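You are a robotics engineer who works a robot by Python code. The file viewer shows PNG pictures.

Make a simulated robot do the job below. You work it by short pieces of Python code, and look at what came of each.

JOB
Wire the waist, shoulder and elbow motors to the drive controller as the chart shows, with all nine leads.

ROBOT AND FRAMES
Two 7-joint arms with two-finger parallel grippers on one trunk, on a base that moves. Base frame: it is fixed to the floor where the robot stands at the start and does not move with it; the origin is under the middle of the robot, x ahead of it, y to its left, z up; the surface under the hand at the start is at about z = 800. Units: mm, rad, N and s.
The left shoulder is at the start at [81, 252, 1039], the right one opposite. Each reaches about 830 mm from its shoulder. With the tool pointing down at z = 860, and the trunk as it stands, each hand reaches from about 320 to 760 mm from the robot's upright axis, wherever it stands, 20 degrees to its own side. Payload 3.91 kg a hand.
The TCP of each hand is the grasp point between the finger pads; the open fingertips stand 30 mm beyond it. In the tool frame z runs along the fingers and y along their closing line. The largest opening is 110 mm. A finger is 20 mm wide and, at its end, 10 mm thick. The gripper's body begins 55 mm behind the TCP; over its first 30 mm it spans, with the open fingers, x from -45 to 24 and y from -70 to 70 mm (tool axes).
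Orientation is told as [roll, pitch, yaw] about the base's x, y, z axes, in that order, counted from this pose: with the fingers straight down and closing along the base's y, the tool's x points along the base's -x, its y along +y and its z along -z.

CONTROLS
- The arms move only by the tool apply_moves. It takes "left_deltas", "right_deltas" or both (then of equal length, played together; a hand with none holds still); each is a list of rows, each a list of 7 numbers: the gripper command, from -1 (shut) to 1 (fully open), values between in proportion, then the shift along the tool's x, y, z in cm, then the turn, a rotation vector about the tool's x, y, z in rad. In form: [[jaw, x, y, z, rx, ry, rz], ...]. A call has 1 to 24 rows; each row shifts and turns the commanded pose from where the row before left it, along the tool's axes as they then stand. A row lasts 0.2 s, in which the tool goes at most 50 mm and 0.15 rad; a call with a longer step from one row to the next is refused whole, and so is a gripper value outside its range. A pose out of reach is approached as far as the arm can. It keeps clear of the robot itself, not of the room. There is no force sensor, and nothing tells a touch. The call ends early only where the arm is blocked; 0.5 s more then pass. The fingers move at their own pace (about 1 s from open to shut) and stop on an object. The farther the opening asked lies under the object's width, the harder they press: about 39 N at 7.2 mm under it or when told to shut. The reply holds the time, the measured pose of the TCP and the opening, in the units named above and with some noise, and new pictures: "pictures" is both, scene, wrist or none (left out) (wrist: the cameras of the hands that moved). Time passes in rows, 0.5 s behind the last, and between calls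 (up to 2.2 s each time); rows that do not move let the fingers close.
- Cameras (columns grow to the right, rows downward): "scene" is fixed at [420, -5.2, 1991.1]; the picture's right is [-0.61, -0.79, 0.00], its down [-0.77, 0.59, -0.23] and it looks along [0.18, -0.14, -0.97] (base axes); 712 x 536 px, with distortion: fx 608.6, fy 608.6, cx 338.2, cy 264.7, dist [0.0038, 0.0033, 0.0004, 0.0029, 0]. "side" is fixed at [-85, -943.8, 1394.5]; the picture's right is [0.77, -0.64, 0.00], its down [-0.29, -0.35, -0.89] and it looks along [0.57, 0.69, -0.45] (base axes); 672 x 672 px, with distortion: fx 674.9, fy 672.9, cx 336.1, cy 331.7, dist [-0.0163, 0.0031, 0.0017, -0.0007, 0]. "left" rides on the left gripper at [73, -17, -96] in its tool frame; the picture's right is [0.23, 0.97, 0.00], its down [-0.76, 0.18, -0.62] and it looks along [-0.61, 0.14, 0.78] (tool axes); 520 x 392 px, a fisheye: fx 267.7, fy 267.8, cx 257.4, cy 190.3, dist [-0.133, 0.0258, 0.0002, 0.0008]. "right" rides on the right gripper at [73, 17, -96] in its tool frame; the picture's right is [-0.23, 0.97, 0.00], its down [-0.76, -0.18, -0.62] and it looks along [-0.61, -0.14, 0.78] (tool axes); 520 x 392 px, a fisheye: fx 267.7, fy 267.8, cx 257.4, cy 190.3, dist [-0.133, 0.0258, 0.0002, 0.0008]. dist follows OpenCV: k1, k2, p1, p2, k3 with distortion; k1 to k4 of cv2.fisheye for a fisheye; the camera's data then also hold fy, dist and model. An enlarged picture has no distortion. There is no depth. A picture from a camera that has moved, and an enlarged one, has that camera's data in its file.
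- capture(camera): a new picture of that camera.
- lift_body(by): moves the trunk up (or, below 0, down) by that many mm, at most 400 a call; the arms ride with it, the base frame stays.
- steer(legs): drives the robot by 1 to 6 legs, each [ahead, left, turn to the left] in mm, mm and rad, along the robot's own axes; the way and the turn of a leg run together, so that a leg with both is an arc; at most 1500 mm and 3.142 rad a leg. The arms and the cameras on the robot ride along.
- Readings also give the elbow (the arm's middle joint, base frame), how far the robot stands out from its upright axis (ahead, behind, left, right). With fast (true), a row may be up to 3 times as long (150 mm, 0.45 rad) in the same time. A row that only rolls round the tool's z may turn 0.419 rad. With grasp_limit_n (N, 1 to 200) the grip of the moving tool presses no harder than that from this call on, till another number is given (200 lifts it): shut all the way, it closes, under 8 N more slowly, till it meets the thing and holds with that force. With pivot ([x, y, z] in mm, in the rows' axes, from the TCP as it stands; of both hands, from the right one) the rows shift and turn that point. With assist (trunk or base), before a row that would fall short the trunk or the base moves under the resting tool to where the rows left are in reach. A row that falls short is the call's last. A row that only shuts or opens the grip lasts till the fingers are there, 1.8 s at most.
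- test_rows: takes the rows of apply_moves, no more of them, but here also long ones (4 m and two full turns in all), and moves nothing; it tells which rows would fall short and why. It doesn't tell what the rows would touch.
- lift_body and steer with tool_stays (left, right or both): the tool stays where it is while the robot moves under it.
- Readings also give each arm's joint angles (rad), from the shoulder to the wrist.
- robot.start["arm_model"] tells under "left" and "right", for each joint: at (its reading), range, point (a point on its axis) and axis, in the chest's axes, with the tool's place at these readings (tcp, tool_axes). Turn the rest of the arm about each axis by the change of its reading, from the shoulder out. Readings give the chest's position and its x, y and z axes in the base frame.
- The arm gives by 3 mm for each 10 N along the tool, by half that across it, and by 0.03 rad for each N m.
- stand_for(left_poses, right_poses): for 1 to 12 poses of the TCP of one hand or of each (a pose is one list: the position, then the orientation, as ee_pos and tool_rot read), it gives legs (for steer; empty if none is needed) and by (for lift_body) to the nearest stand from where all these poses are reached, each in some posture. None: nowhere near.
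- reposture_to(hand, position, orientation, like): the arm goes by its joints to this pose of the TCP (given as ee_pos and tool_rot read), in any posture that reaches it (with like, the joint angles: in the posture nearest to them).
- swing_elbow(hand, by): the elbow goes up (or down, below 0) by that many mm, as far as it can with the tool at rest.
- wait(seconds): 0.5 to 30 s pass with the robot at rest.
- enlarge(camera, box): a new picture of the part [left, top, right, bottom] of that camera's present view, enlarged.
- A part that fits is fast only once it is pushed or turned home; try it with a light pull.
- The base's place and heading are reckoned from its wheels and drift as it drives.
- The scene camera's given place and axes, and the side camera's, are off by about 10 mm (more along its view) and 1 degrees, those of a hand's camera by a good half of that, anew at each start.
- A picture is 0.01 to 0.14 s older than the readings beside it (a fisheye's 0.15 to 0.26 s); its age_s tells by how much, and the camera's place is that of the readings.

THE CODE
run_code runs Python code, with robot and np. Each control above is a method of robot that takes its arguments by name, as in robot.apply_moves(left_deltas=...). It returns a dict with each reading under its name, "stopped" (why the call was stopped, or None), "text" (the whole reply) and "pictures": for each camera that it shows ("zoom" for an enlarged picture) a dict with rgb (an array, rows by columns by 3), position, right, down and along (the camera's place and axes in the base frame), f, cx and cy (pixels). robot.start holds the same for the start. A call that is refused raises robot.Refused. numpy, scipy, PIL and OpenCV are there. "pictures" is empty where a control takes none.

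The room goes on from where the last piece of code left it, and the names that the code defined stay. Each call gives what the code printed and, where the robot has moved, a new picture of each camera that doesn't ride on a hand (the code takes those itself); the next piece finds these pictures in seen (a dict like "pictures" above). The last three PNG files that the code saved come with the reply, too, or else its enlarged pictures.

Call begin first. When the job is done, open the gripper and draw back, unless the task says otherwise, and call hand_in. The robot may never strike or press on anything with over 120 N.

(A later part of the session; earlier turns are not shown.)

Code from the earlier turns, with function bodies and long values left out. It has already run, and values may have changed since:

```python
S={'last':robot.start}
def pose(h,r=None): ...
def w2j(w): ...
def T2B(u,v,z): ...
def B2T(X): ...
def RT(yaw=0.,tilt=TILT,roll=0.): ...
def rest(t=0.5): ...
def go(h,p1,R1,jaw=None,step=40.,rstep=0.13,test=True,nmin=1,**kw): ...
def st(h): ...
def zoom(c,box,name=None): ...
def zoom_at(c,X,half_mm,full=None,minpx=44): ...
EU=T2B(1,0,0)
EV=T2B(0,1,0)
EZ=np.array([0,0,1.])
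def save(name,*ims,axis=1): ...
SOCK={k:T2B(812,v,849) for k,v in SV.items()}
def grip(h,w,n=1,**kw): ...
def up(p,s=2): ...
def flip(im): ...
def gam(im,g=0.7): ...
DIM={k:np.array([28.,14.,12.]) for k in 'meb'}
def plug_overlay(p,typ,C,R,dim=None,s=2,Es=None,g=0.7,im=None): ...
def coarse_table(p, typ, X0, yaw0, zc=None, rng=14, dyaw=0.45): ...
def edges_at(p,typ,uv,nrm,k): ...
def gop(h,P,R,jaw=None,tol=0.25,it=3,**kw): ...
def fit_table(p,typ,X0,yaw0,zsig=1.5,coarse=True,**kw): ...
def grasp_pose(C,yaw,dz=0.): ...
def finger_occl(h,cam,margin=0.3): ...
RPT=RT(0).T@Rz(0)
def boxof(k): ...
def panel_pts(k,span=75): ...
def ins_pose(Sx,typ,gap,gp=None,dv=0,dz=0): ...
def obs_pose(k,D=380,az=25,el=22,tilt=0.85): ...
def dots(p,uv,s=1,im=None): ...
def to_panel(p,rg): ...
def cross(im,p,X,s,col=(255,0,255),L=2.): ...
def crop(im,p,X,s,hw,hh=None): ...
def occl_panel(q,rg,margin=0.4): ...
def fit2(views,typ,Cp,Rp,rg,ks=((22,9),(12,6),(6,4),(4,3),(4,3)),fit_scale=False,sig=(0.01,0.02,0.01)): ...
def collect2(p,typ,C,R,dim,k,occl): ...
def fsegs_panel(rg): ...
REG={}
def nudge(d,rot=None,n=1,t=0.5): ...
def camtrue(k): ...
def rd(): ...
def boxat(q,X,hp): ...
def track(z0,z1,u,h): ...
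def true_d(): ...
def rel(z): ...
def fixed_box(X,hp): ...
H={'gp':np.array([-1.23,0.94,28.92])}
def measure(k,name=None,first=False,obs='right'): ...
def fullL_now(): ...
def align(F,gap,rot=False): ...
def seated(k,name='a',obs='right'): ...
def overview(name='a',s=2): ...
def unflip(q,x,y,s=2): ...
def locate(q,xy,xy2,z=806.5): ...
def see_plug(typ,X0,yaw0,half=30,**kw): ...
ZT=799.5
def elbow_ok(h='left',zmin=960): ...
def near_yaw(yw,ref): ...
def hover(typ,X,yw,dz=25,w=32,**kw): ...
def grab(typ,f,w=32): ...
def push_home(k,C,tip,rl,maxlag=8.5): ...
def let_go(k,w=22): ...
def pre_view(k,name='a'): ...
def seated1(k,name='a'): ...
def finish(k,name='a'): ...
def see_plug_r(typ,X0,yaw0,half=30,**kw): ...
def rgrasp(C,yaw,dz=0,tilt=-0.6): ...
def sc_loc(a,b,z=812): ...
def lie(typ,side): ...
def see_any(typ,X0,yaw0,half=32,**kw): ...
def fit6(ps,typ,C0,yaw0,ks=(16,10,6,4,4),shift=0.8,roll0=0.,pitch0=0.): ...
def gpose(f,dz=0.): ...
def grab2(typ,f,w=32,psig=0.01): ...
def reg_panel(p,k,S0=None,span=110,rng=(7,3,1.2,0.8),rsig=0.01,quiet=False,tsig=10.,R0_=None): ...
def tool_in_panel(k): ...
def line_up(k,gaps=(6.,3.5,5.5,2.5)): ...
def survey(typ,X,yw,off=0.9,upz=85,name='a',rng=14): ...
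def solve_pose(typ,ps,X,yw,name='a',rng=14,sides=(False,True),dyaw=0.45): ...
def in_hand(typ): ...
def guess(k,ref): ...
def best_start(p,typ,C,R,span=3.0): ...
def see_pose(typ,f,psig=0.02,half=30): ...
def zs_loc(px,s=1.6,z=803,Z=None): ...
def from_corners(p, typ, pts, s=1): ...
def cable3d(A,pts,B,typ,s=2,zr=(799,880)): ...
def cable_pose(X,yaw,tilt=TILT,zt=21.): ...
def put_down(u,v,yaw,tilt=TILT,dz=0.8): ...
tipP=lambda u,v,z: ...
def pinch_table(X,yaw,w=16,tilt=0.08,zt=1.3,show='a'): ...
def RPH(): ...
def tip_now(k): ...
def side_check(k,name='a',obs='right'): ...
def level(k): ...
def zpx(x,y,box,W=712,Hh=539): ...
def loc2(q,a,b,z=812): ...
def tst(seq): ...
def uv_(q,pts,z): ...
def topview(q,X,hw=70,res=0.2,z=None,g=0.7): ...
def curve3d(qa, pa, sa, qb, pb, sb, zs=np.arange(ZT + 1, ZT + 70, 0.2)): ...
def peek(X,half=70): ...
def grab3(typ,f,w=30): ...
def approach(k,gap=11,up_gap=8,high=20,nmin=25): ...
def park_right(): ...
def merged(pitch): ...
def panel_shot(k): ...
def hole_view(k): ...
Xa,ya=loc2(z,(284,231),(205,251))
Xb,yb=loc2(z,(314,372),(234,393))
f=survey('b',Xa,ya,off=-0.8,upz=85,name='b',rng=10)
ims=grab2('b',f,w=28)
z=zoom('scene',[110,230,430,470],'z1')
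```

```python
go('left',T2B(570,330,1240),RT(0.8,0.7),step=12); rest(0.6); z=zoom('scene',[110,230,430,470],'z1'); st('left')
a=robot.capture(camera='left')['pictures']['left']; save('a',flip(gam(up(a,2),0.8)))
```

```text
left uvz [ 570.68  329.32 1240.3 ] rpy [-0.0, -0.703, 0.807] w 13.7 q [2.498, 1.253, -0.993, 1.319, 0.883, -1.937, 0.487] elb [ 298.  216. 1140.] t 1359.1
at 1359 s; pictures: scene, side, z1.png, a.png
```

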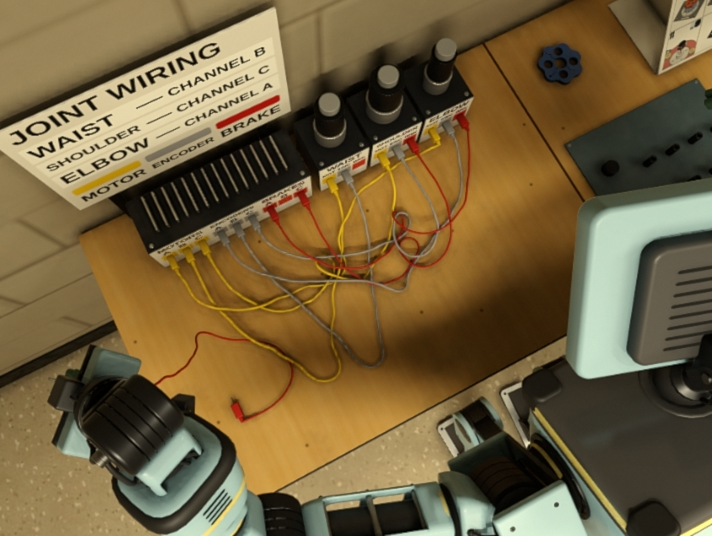

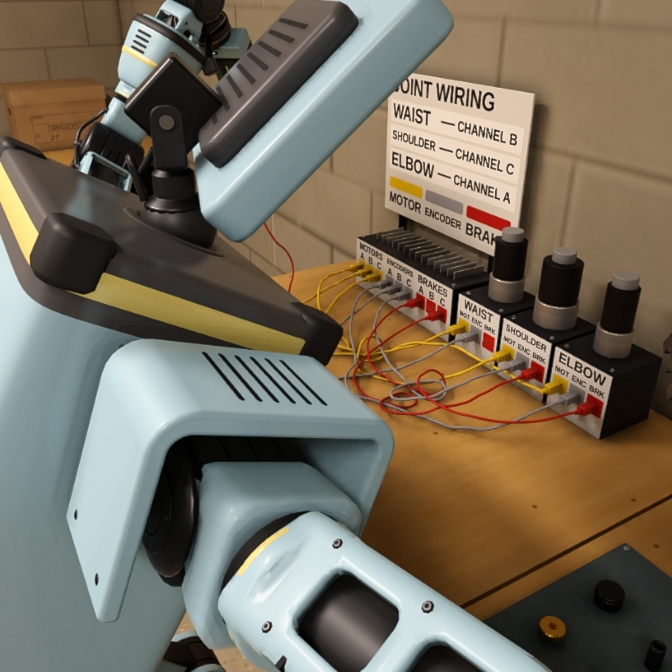

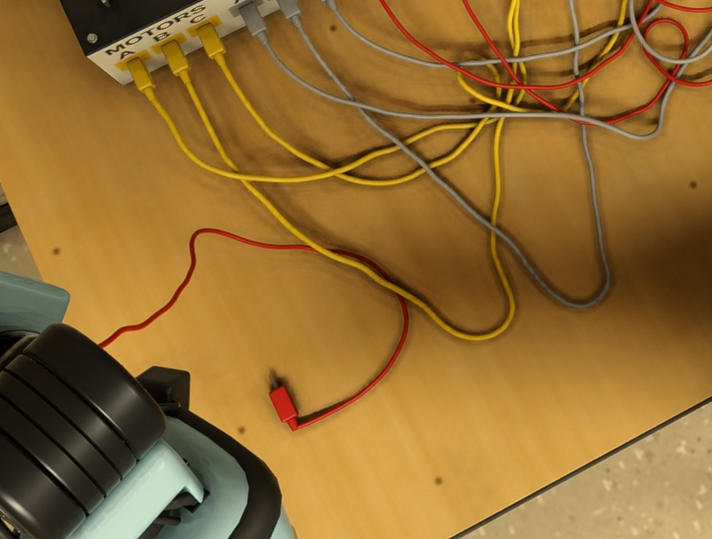

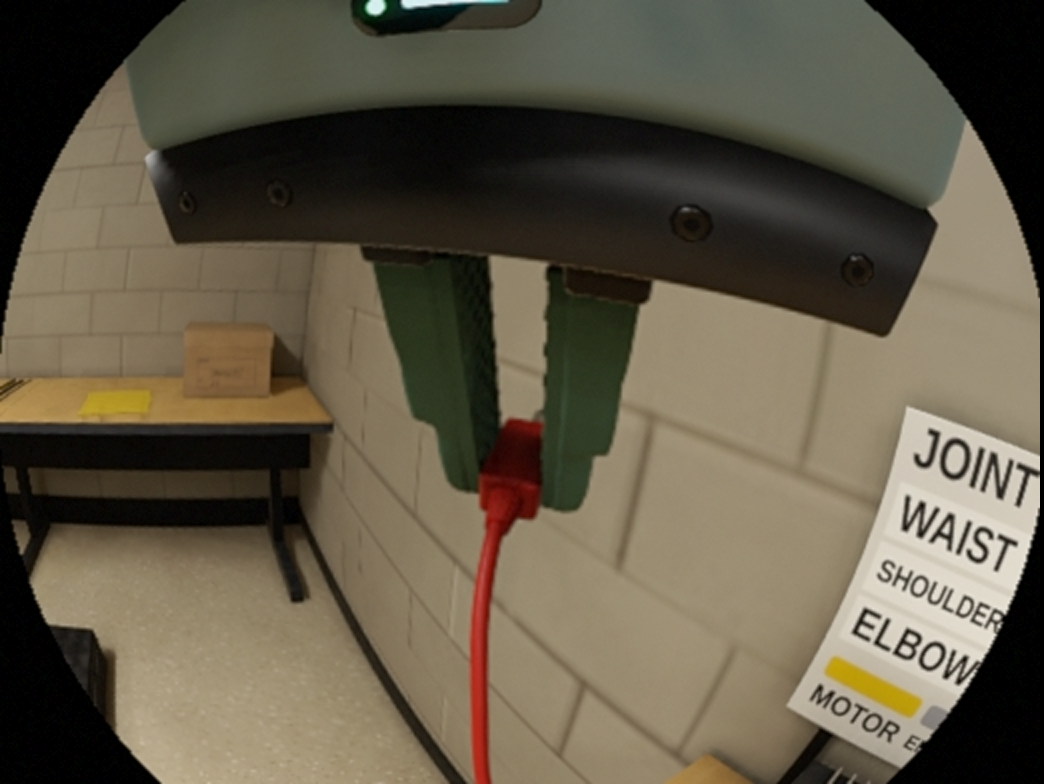

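```python
go('left',T2B(500,350,1260),RT(0.7,0.8),step=10); rest(0.6); z=zoom('scene',[110,230,430,470],'z1'); st('left')
b=zoom_at('right',T2B(520,180,830),150); save('b',flip(gam(up(b,2),0.8)))
```

```text
left uvz [ 498.9   350.71 1259.4 ] rpy [-0.008, -0.798, 0.701] w 13.7 q [2.527, 1.421, -0.899, 1.449, 0.969, -1.93, 0.333] elb [ 245.  234. 1123.] t 1361.7
at 1362 s; pictures: scene, side, z1.png, b.png
```

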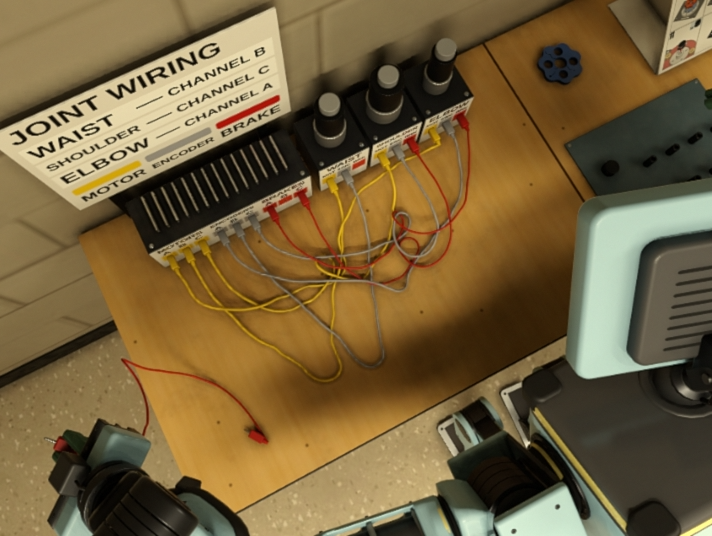

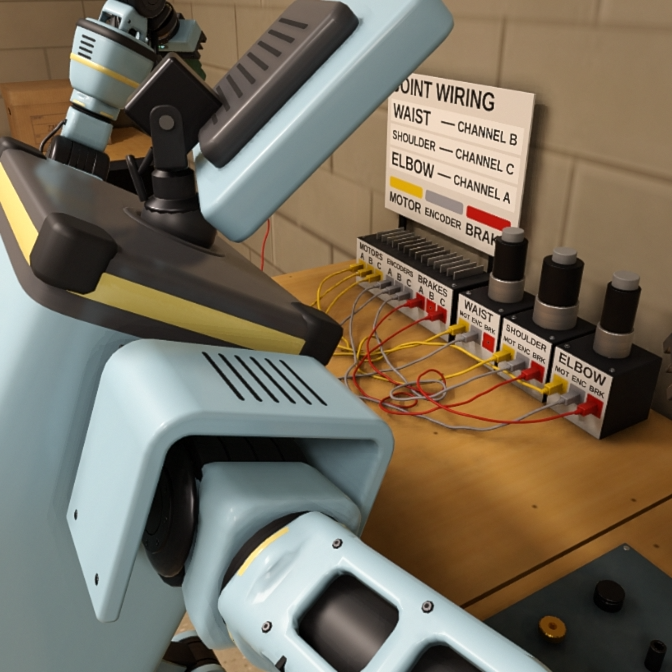

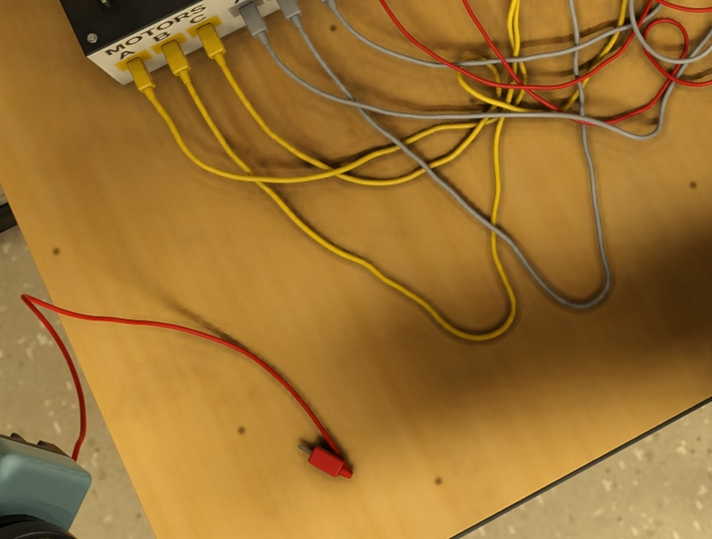

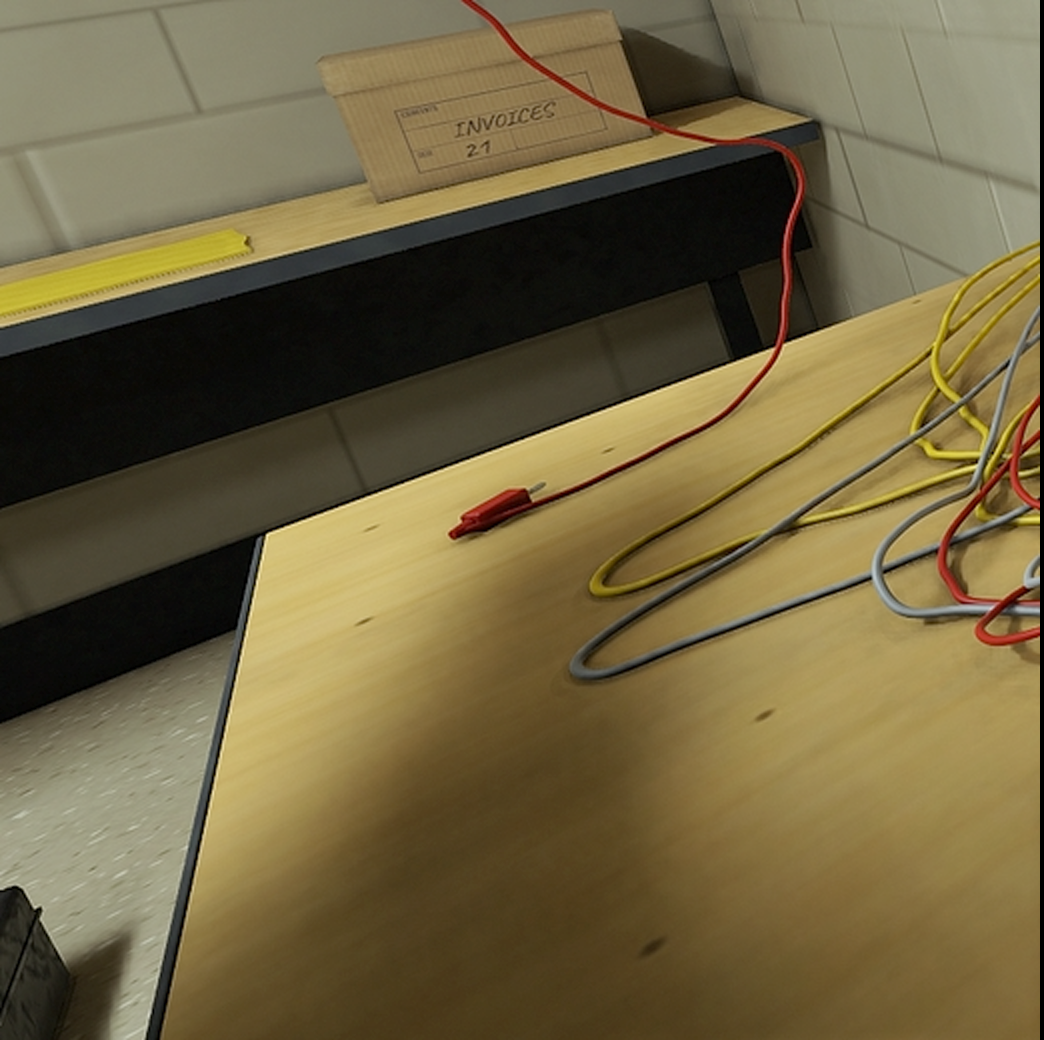

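```python
go('left',T2B(520,150,1220),RT(0.4,0.7),step=18)
go('left',T2B(580,-50,1130),RT(0.1,0.5),step=18); elbow_ok()
go('left',T2B(670,-200,1010),RT(0.0),step=18); rest(0.6); st('left')
z=zoom('scene',[160,150,480,470],'z1')
guess('bW','bS'); print(B2T(REG['left','bW']))
P,R=ins_pose(REG['left','bW'],'b',14,H['gp']); go('left',P+EZ*70-EU*30,R,step=20); go('left',P+EZ*28,R,step=12); rest(0.6)
P_,R_=obs_pose('bW',D=360); go('right',P_+EZ*80-EU*50,R_,step=30); go('right',P_,R_,step=20); rest(0.6); st('right')
REG['right','bW']=REG['right','bS']+SOCK['bW']-SOCK['bS']
q=panel_shot('bW'); rl=reg_panel(q,'bW',REG['left','bW'],rng=(6,3,1.2,0.8),tsig=6); REG['left','bW']=rl['S']
save('a',flip(dots(q,rl['uv'])),flip(zoom_at('right',REG['right','bW']-EU*35,65)['rgb']))
```

```text
left uvz [ 670.19 -200.48 1012.1 ] rpy [0.002, -0.354, -0.002] w 13.7 q [2.183, 0.59, -1.339, 1.798, 1.358, -1.695, 1.164] elb [ 480.   68. 1109.] t 1371.8
[ 808.15 -184.8   847.61]
right uvz [ 731.2  -394.53  977.3 ] rpy [0.002, -0.846, 1.134] w 5.8 q [-0.754, 2.562, 1.251, 1.593, 2.044, -0.578, -0.326] elb [ 471. -755. 1147.] t 1380.3
panel bW [ 808.11 -185.49  848.28] rot [-0.01, 0.005, 0.008] n 99 med 0.048 sd [0.04 0.03 0.04]
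at 1380 s; pictures: scene, side, z1.png, a.png
```

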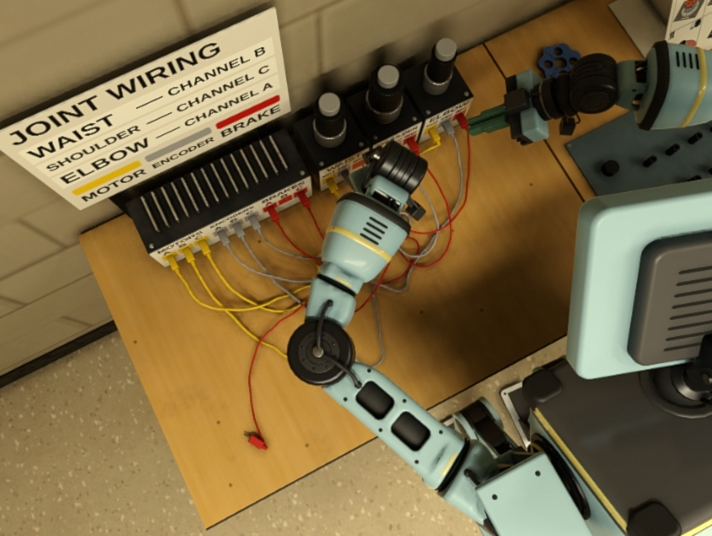

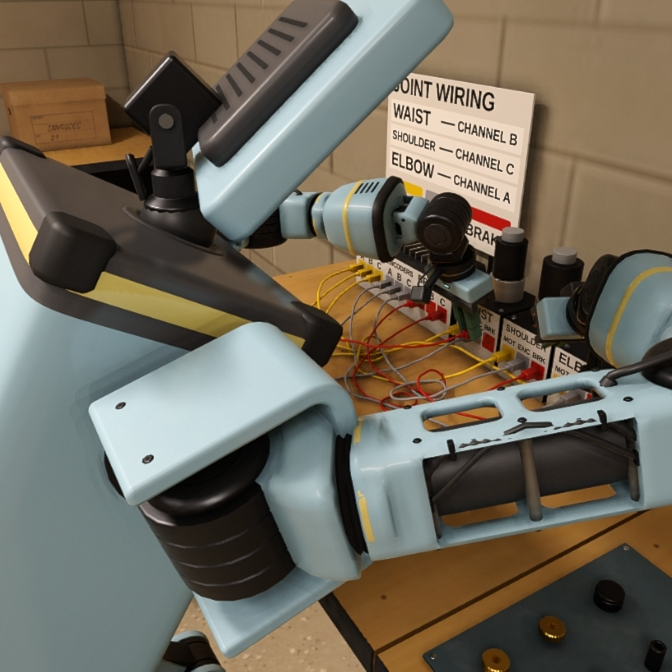

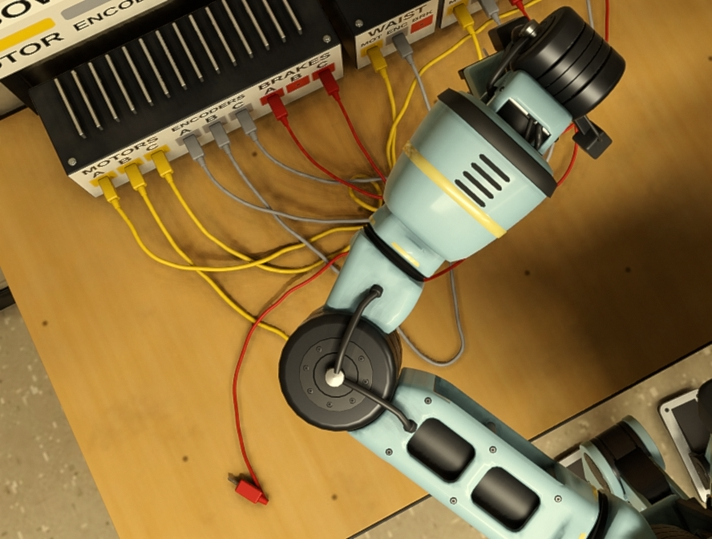

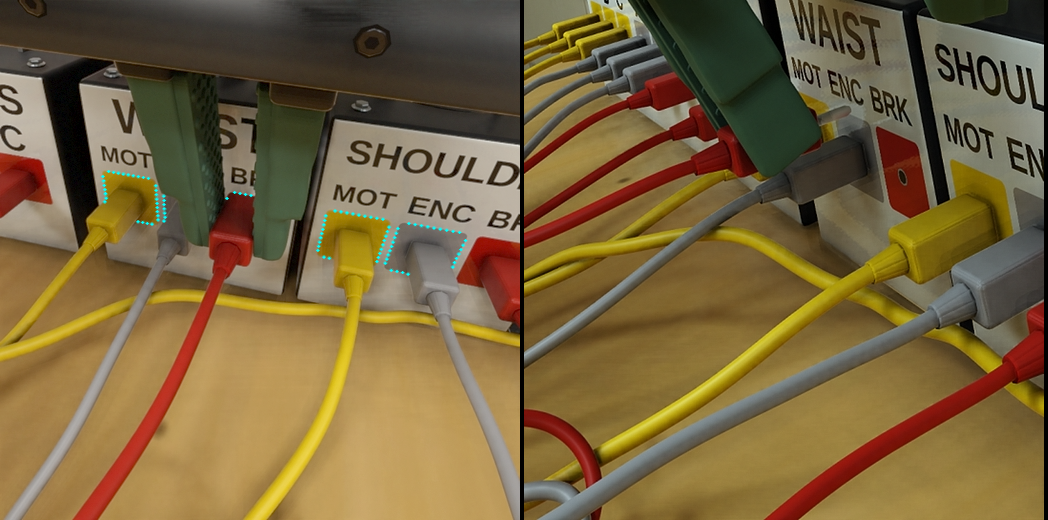

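```python
R=rl['R']@RPT.T; P=rl['S']-rl['R'][:,0]*(DIM['b'][0]/2+14+7)-R@H['gp']
go('left',P+EZ*15,R,step=8); go('left',P,R,step=5); rest(0.6)
g,im=in_hand('b'); H['gp']=(H['gp']+g)/2
level('bW'); lu=line_up('bW',gaps=(5.5,3.5,5.0,2.5)); side_check('bW','a'); save('b',hole_view('bW'),im)
```

```text
in hand [-0.32  0.95 27.96] shift [-0.28  0.    0.38] pitch 0.006 n 39 med 0.41
  tip [-2.77 -0.41  0.15] aim [-2.55 -0.08  0.03] spread [0.17 0.22 0.25] 96 sd [0.04 0.03 0.03]
tip [-2.79 -0.4   0.17] px/mm 13.3
at 1389 s; pictures: scene, side, a.png, b.png
```

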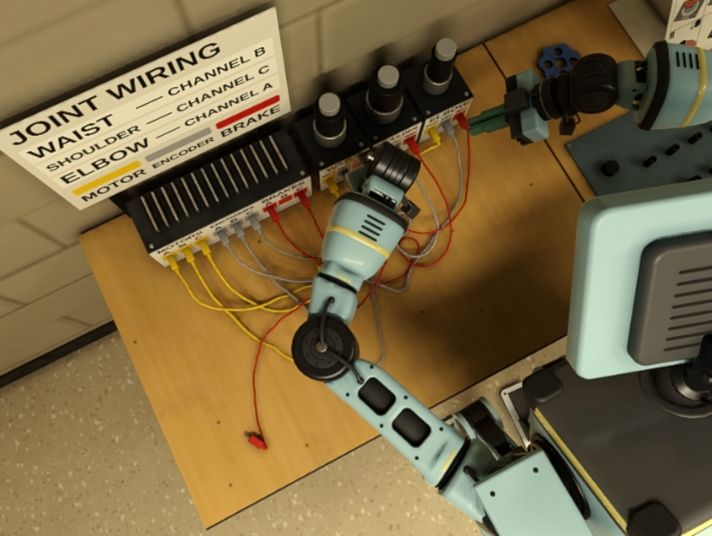

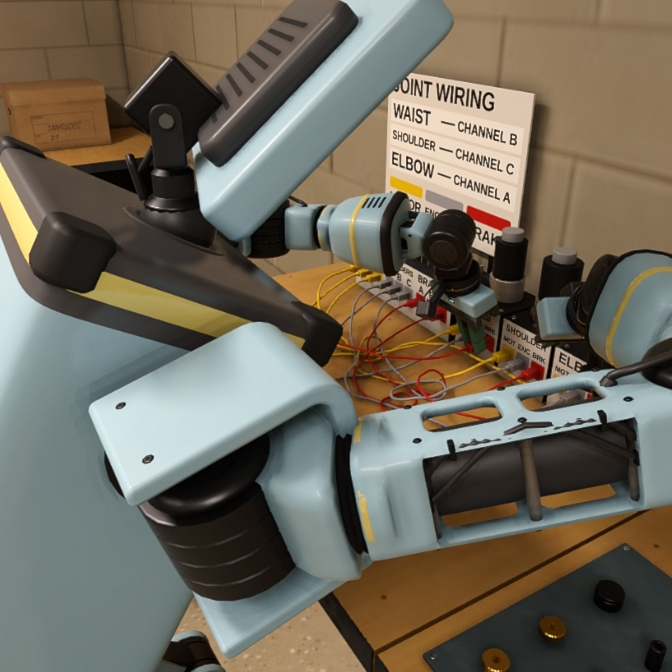

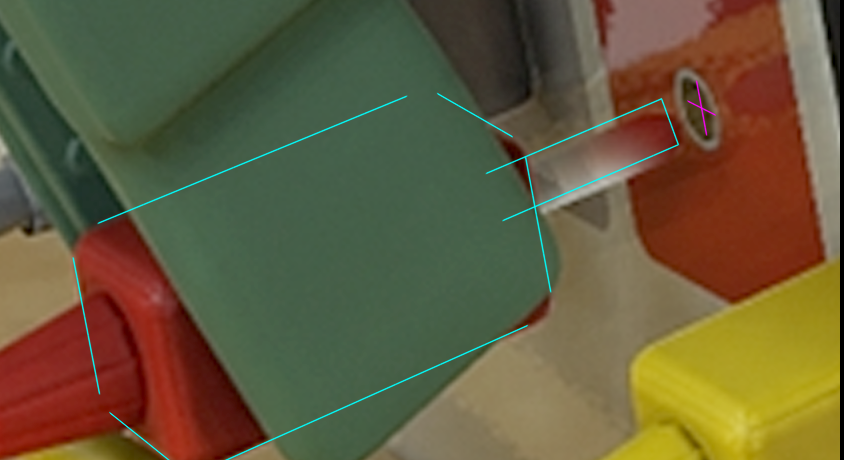

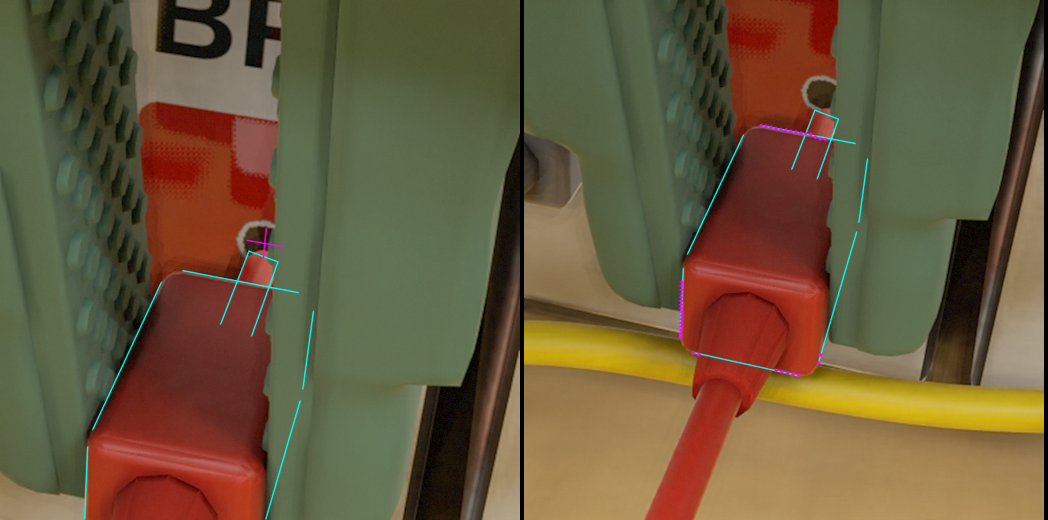

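```python
C,tip,rl=lu; tip=tip.copy(); tip[1]=-1.1; tip[2]=-0.45
ok=push_home('bW',C,tip,rl); print('home',ok)
if ok: let_go('bW'); im=seated1('bW',None); save('a',im,flip(zoom_at('right',REG['right','bW']-EU*20,45)['rgb']))
else: side_check('bW','a')
```

```text
push C [-25.07   0.28   0.57] in 2.8 lag 0.2 pitch -0.345
  push C [-21.79   0.24   0.77] in 6.0 lag 0.5 pitch -0.339
  push C [-20.29   0.2    0.91] in 7.5 lag 2.5 pitch -0.336
  push C [-18.79   0.17   1.02] in 9.0 lag 4.5 pitch -0.33
  push C [-14.46   0.18   0.85] in 13.4 lag 3.6 pitch -0.332
  push C [-14.37   0.25   0.98] in 13.5 lag 5.5 pitch -0.328
  push C [-14.35   0.19   1.02] in 13.5 lag 7.5 pitch -0.327
  light pull C [-14.41   0.23   0.58] -0.346
home True
seated bW [-14.16   0.62  -0.01] [0.022, 0.008, 0.013] 71
at 1403 s; pictures: scene, side, a.png
```

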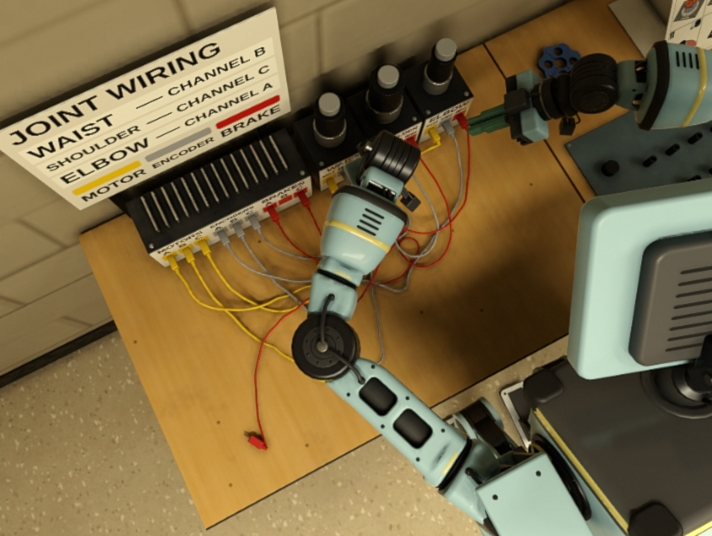

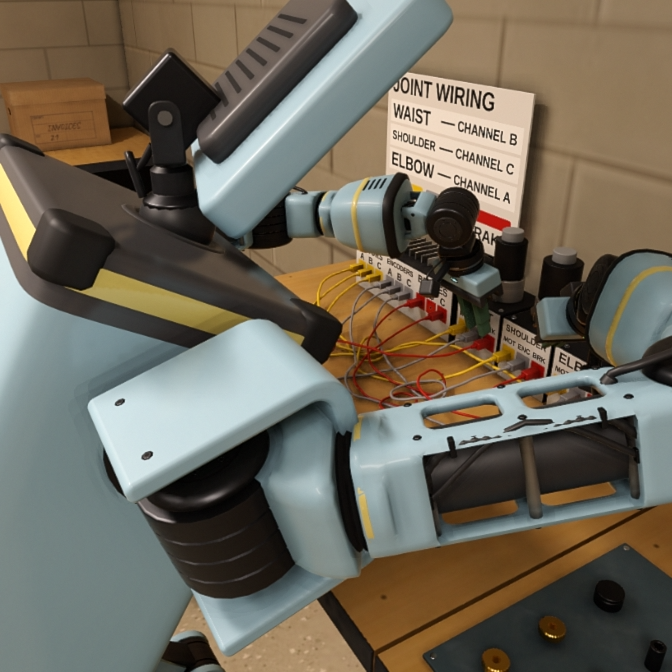

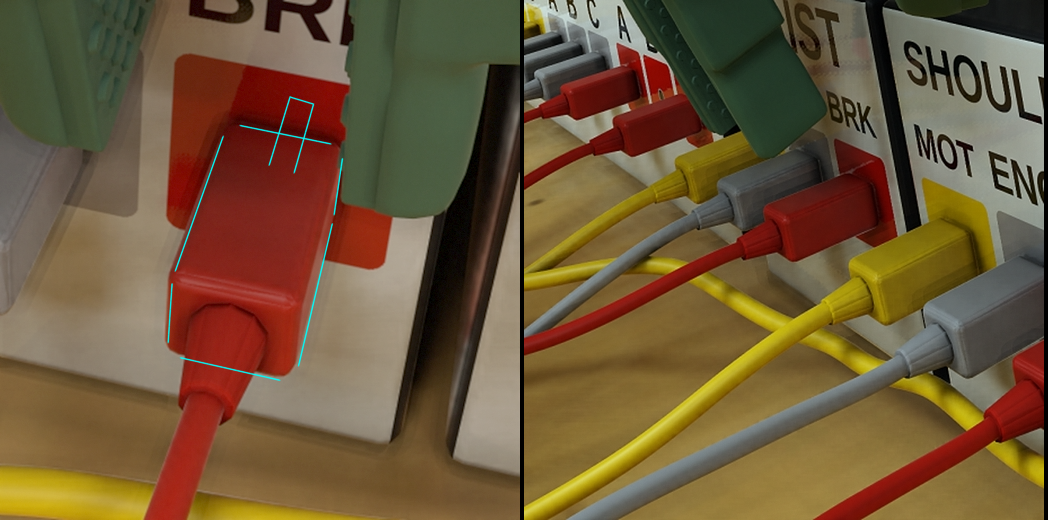

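```python
p,R=pose('right'); go('right',p+EZ*70-EU*70-EV*40,R,step=30); go('right',T2B(580,-600,1080),RT(1.0,0.8),step=35); st('right')
p,R=pose('left'); go('left',p+EZ*90-EU*40,R,step=30)
Xb,yb=loc2(z,(249,491),(229,476)); print(B2T(Xb),yb)
go('left',T2B(520,60,1000),RT(0.0),jaw=w2j(60)); elbow_ok()
f=survey('b',Xb,yb,off=-0.8,upz=85,name='a',rng=10); st('left')
im,C0=topview(f['ps'][1],f['C'],45,0.15,z=ZT+5); save('b',im); print(B2T(C0))
```

```text
right uvz [ 580.77 -602.36 1081.1 ] rpy [0.0, -0.801, 1.006] w 5.8 q [-0.332, 1.827, 1.223, 2.108, 2.068, -0.984, -0.248] elb [ 279. -912. 1147.] t 1405.5
[422.89 229.31 806.  ] 0.47292617537663245
flat ypr [0.549, -0.023, -0.018] [[415.1, 225.1, 812.9], [419.3, 225.1, 805.9]] err 0.46 n 104
side ypr [0.536, -0.074, -0.08] [[410.0, 225.8, 818.7], [413.1, 220.7, 813.8]] err 0.85 n 108
left uvz [421.24 229.22 873.1 ] rpy [-0.002, -0.352, 0.471] w 69.7 q [1.99, 2.056, -1.599, 2.204, 1.316, -1.145, 0.681] elb [  58.  218. 1097.] t 1413.4
[417.22 225.11 804.5 ]
at 1413 s; pictures: scene, side, a.png, b.png
```

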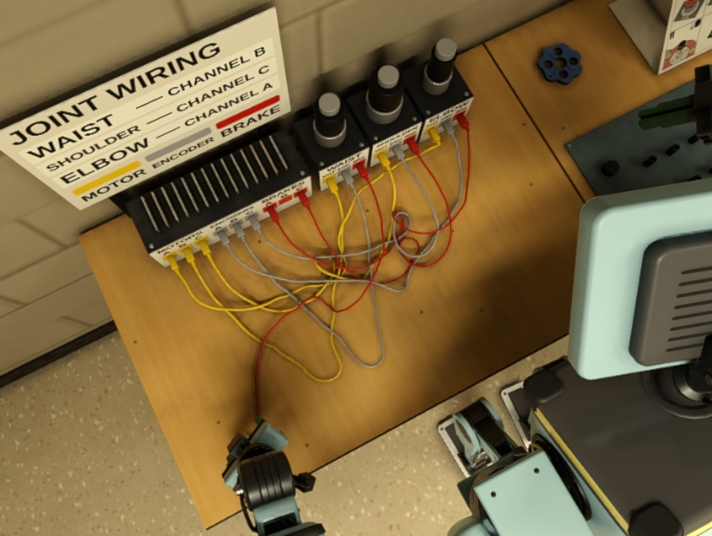

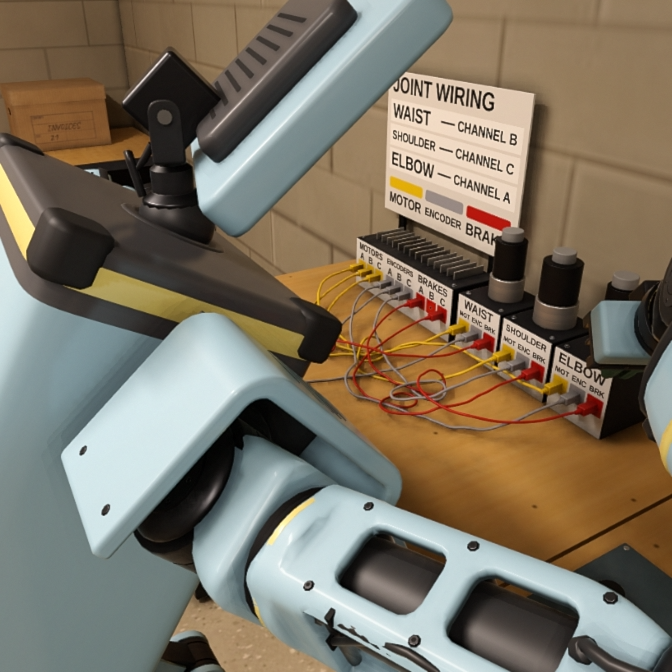

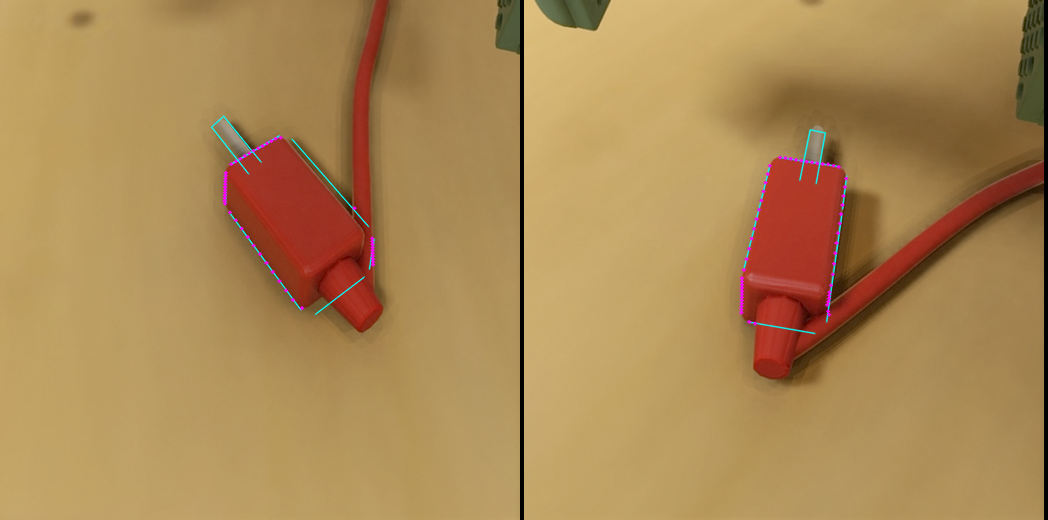

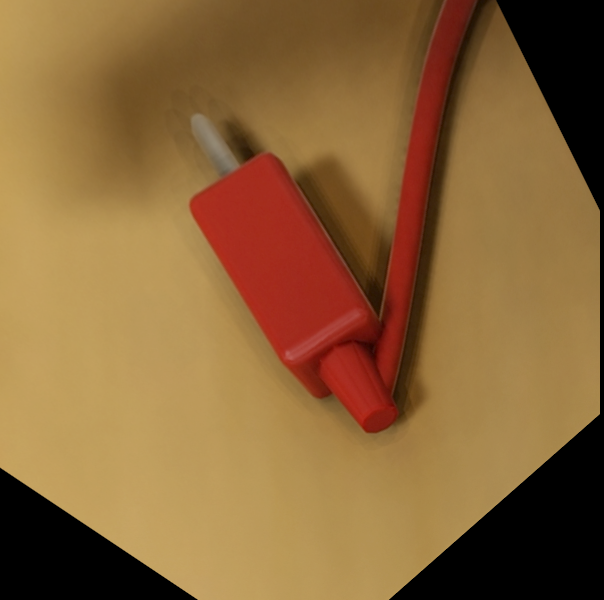

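```python
lie('b',False)
f=dict(C=T2B(419.3,225.1,805.6),yaw=0.549,pitch=0.,roll=0.)
fw=np.cos(f['yaw'])*EU+np.sin(f['yaw'])*EV; R=RT(f['yaw'],0.0)
def front_pose(f):
    fw=np.cos(f['yaw'])*EU+np.sin(f['yaw'])*EV; R=RT(f['yaw'],0.0); Xf=f['C']+fw*13.5; Xf[2]=ZT+3.0
    return Xf-R@np.array([0,0.9,30.]),R
P,R=front_pose(f); go('left',P+EZ*30,R,jaw=w2j(20),step=15); elbow_ok(); rest(0.6)
f1=see_pose('b',f,0.005); 
if np.linalg.norm(f1['C']-f['C'])<3: f['C']=f['C']+(f1['C']-f['C'])*[0.7,0.7,0]
P,R=front_pose(f); go('left',P+EZ*13,R,step=8); rest(0.6); f2=see_pose('b',f,0.005)
save('a',f1['im'],f2['im']); st('left')
```

```text
plug [419.44 225.13 805.34] ypr [0.553, -0.0, -0.002] med 0.28 n 55
plug [418.78 225.96 804.51] ypr [0.56, -0.0, -0.0] med 0.47 n 51
left uvz [430.84 231.8  844.7 ] rpy [0.002, -0.001, 0.554] w 20.4 q [1.934, 1.838, -1.573, 1.953, 1.548, -1.391, 0.67] elb [ 129.  239. 1093.] t 1416.8
at 1417 s; pictures: scene, side, a.png
```

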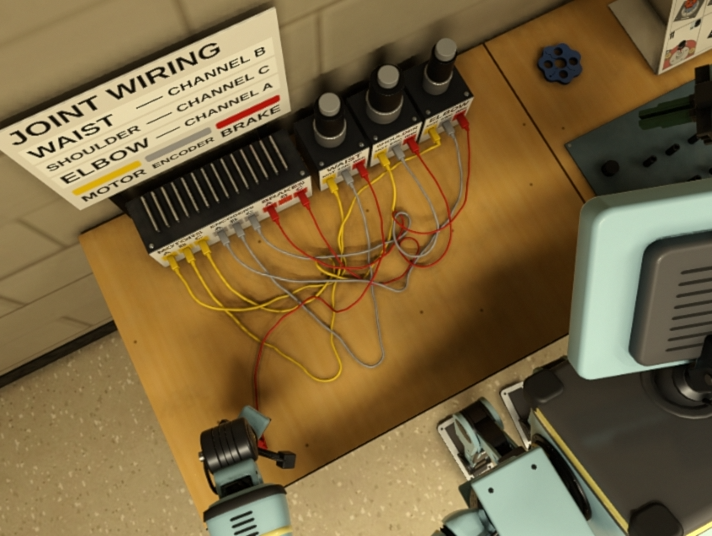

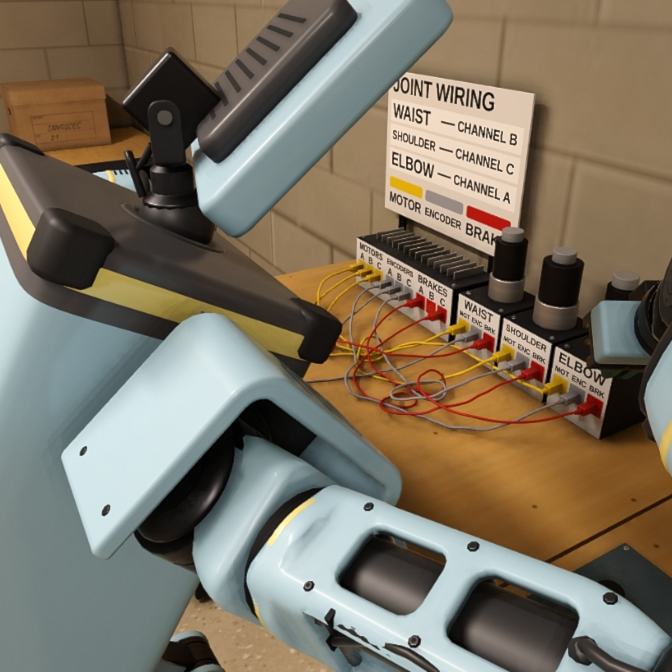

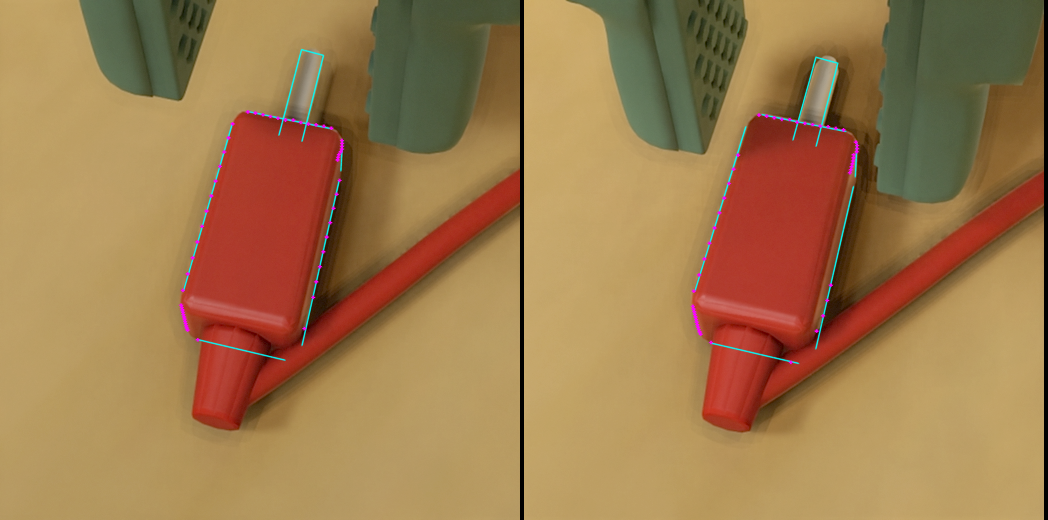

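```python
go('left',P,R,step=5); rest(0.6); p,R=pose('left'); gs=R.T@(f['C']-p); print(gs)
grip('left',0); rest(0.5); print(S['last']['left_width'])
gs[1]=0.9; C1=f['C']+EU*15-EV*15; y1=1.55; R1=RT(y1,0.0)
go('left',p+EZ*6,R,step=6); go('left',C1-R1@gs+EZ*6,R1,step=8); go('left',C1-R1@gs+EZ*0.3,R1,step=4); rest(0.6)
grip('left',30); rest(0.5); p,R=pose('left'); go('left',p+EZ*30,R,step=15)
f=survey('b',C1,y1,off=-0.8,upz=85,name='a',rng=5); st('left')
```

```text
[14.47  0.85 28.3 ]
13.8
flat ypr [1.538, 0.033, 0.014] [[435.5, 211.4, 803.7], [434.8, 211.4, 802.4]] err 0.61 n 123
side ypr [1.549, -0.07, -0.003] [[432.4, 207.3, 809.7], [435.4, 204.8, 809.5]] err 0.82 n 108
left uvz [436.06 210.37 872.7 ] rpy [0.001, -0.344, 1.555] w 69.8 q [1.888, 1.799, -1.466, 2.201, 1.223, -1.581, 1.979] elb [ 144.  240. 1090.] t 1430.0
at 1430 s; pictures: scene, side, a.png
```

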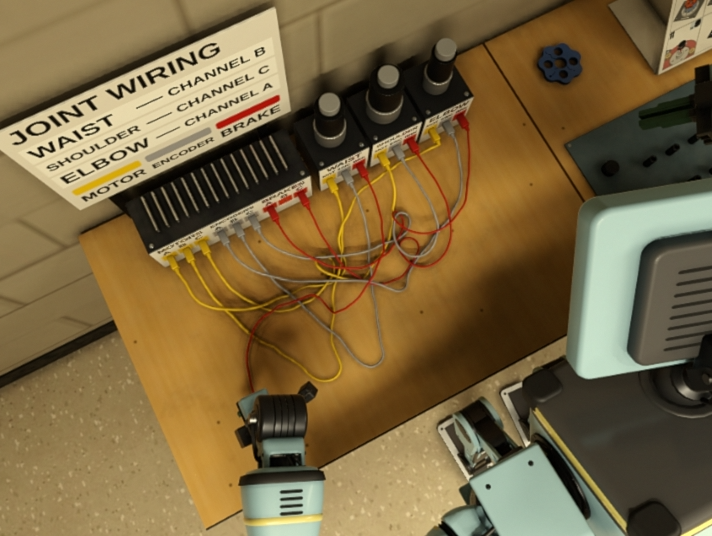

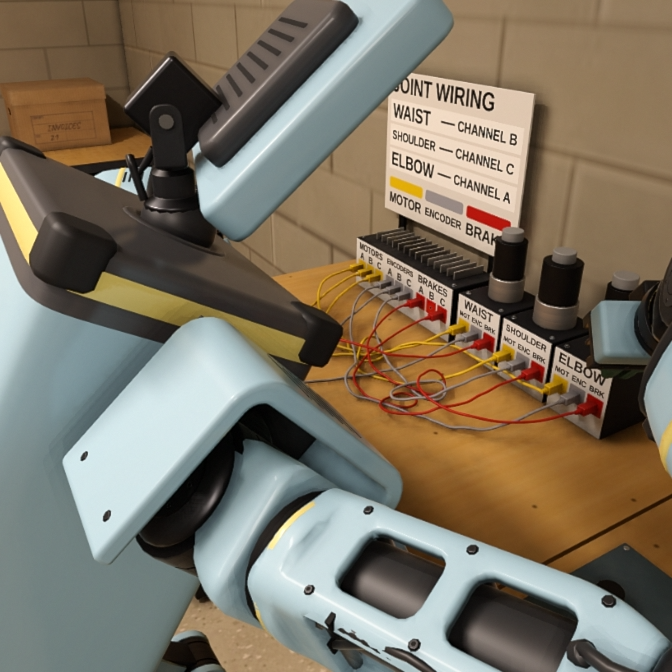

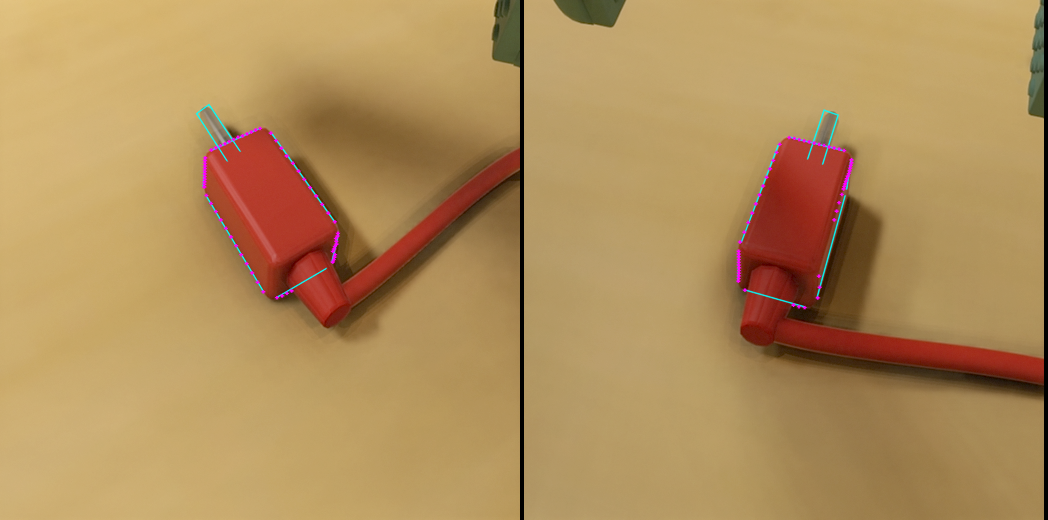

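```python
f['pitch']=0.; f['roll']=0.; f['C']=T2B(435,210,805.2)
ims=grab2('b',f,w=26); H['pitch']=0.; save('a',*ims)
go('left',T2B(480,230,960),RT(1.4),step=20)
go('left',T2B(560,190,1060),RT(0.8),step=20); elbow_ok()
go('left',T2B(580,60,1060),RT(0.3),step=20); rest(0.6); st('left')
a=robot.capture(camera='left')['pictures']['left']; b=zoom_at('right',T2B(600,-20,900),200); save('b',flip(gam(a['rgb'],0.8))); save('c',flip(gam(up(b,2),0.8)))
```

```text
plug [433.91 210.93 804.  ] ypr [1.527, -0.002, -0.007] med 0.28 n 60
plug [433.79 209.9  803.92] ypr [1.527, -0.001, -0.012] med 0.29 n 60
plug [433.32 210.82 805.36] ypr [1.524, 0.004, -0.013] med 0.30 n 61
before closing, in tool [-0.56  0.16 28.31]
width 13.7
in hand [-0.51  0.96 27.94] shift [-0.17  0.01  0.33] pitch 0.002 n 40 med 0.41
left uvz [ 579.11   58.4  1060.3 ] rpy [0.001, -0.347, 0.302] w 13.9 q [2.058, 1.262, -1.0, 2.026, 1.478, -1.869, 0.995] elb [ 312.  218. 1093.] t 1443.0
at 1443 s; pictures: scene, side, a.png, b.png, c.png
```

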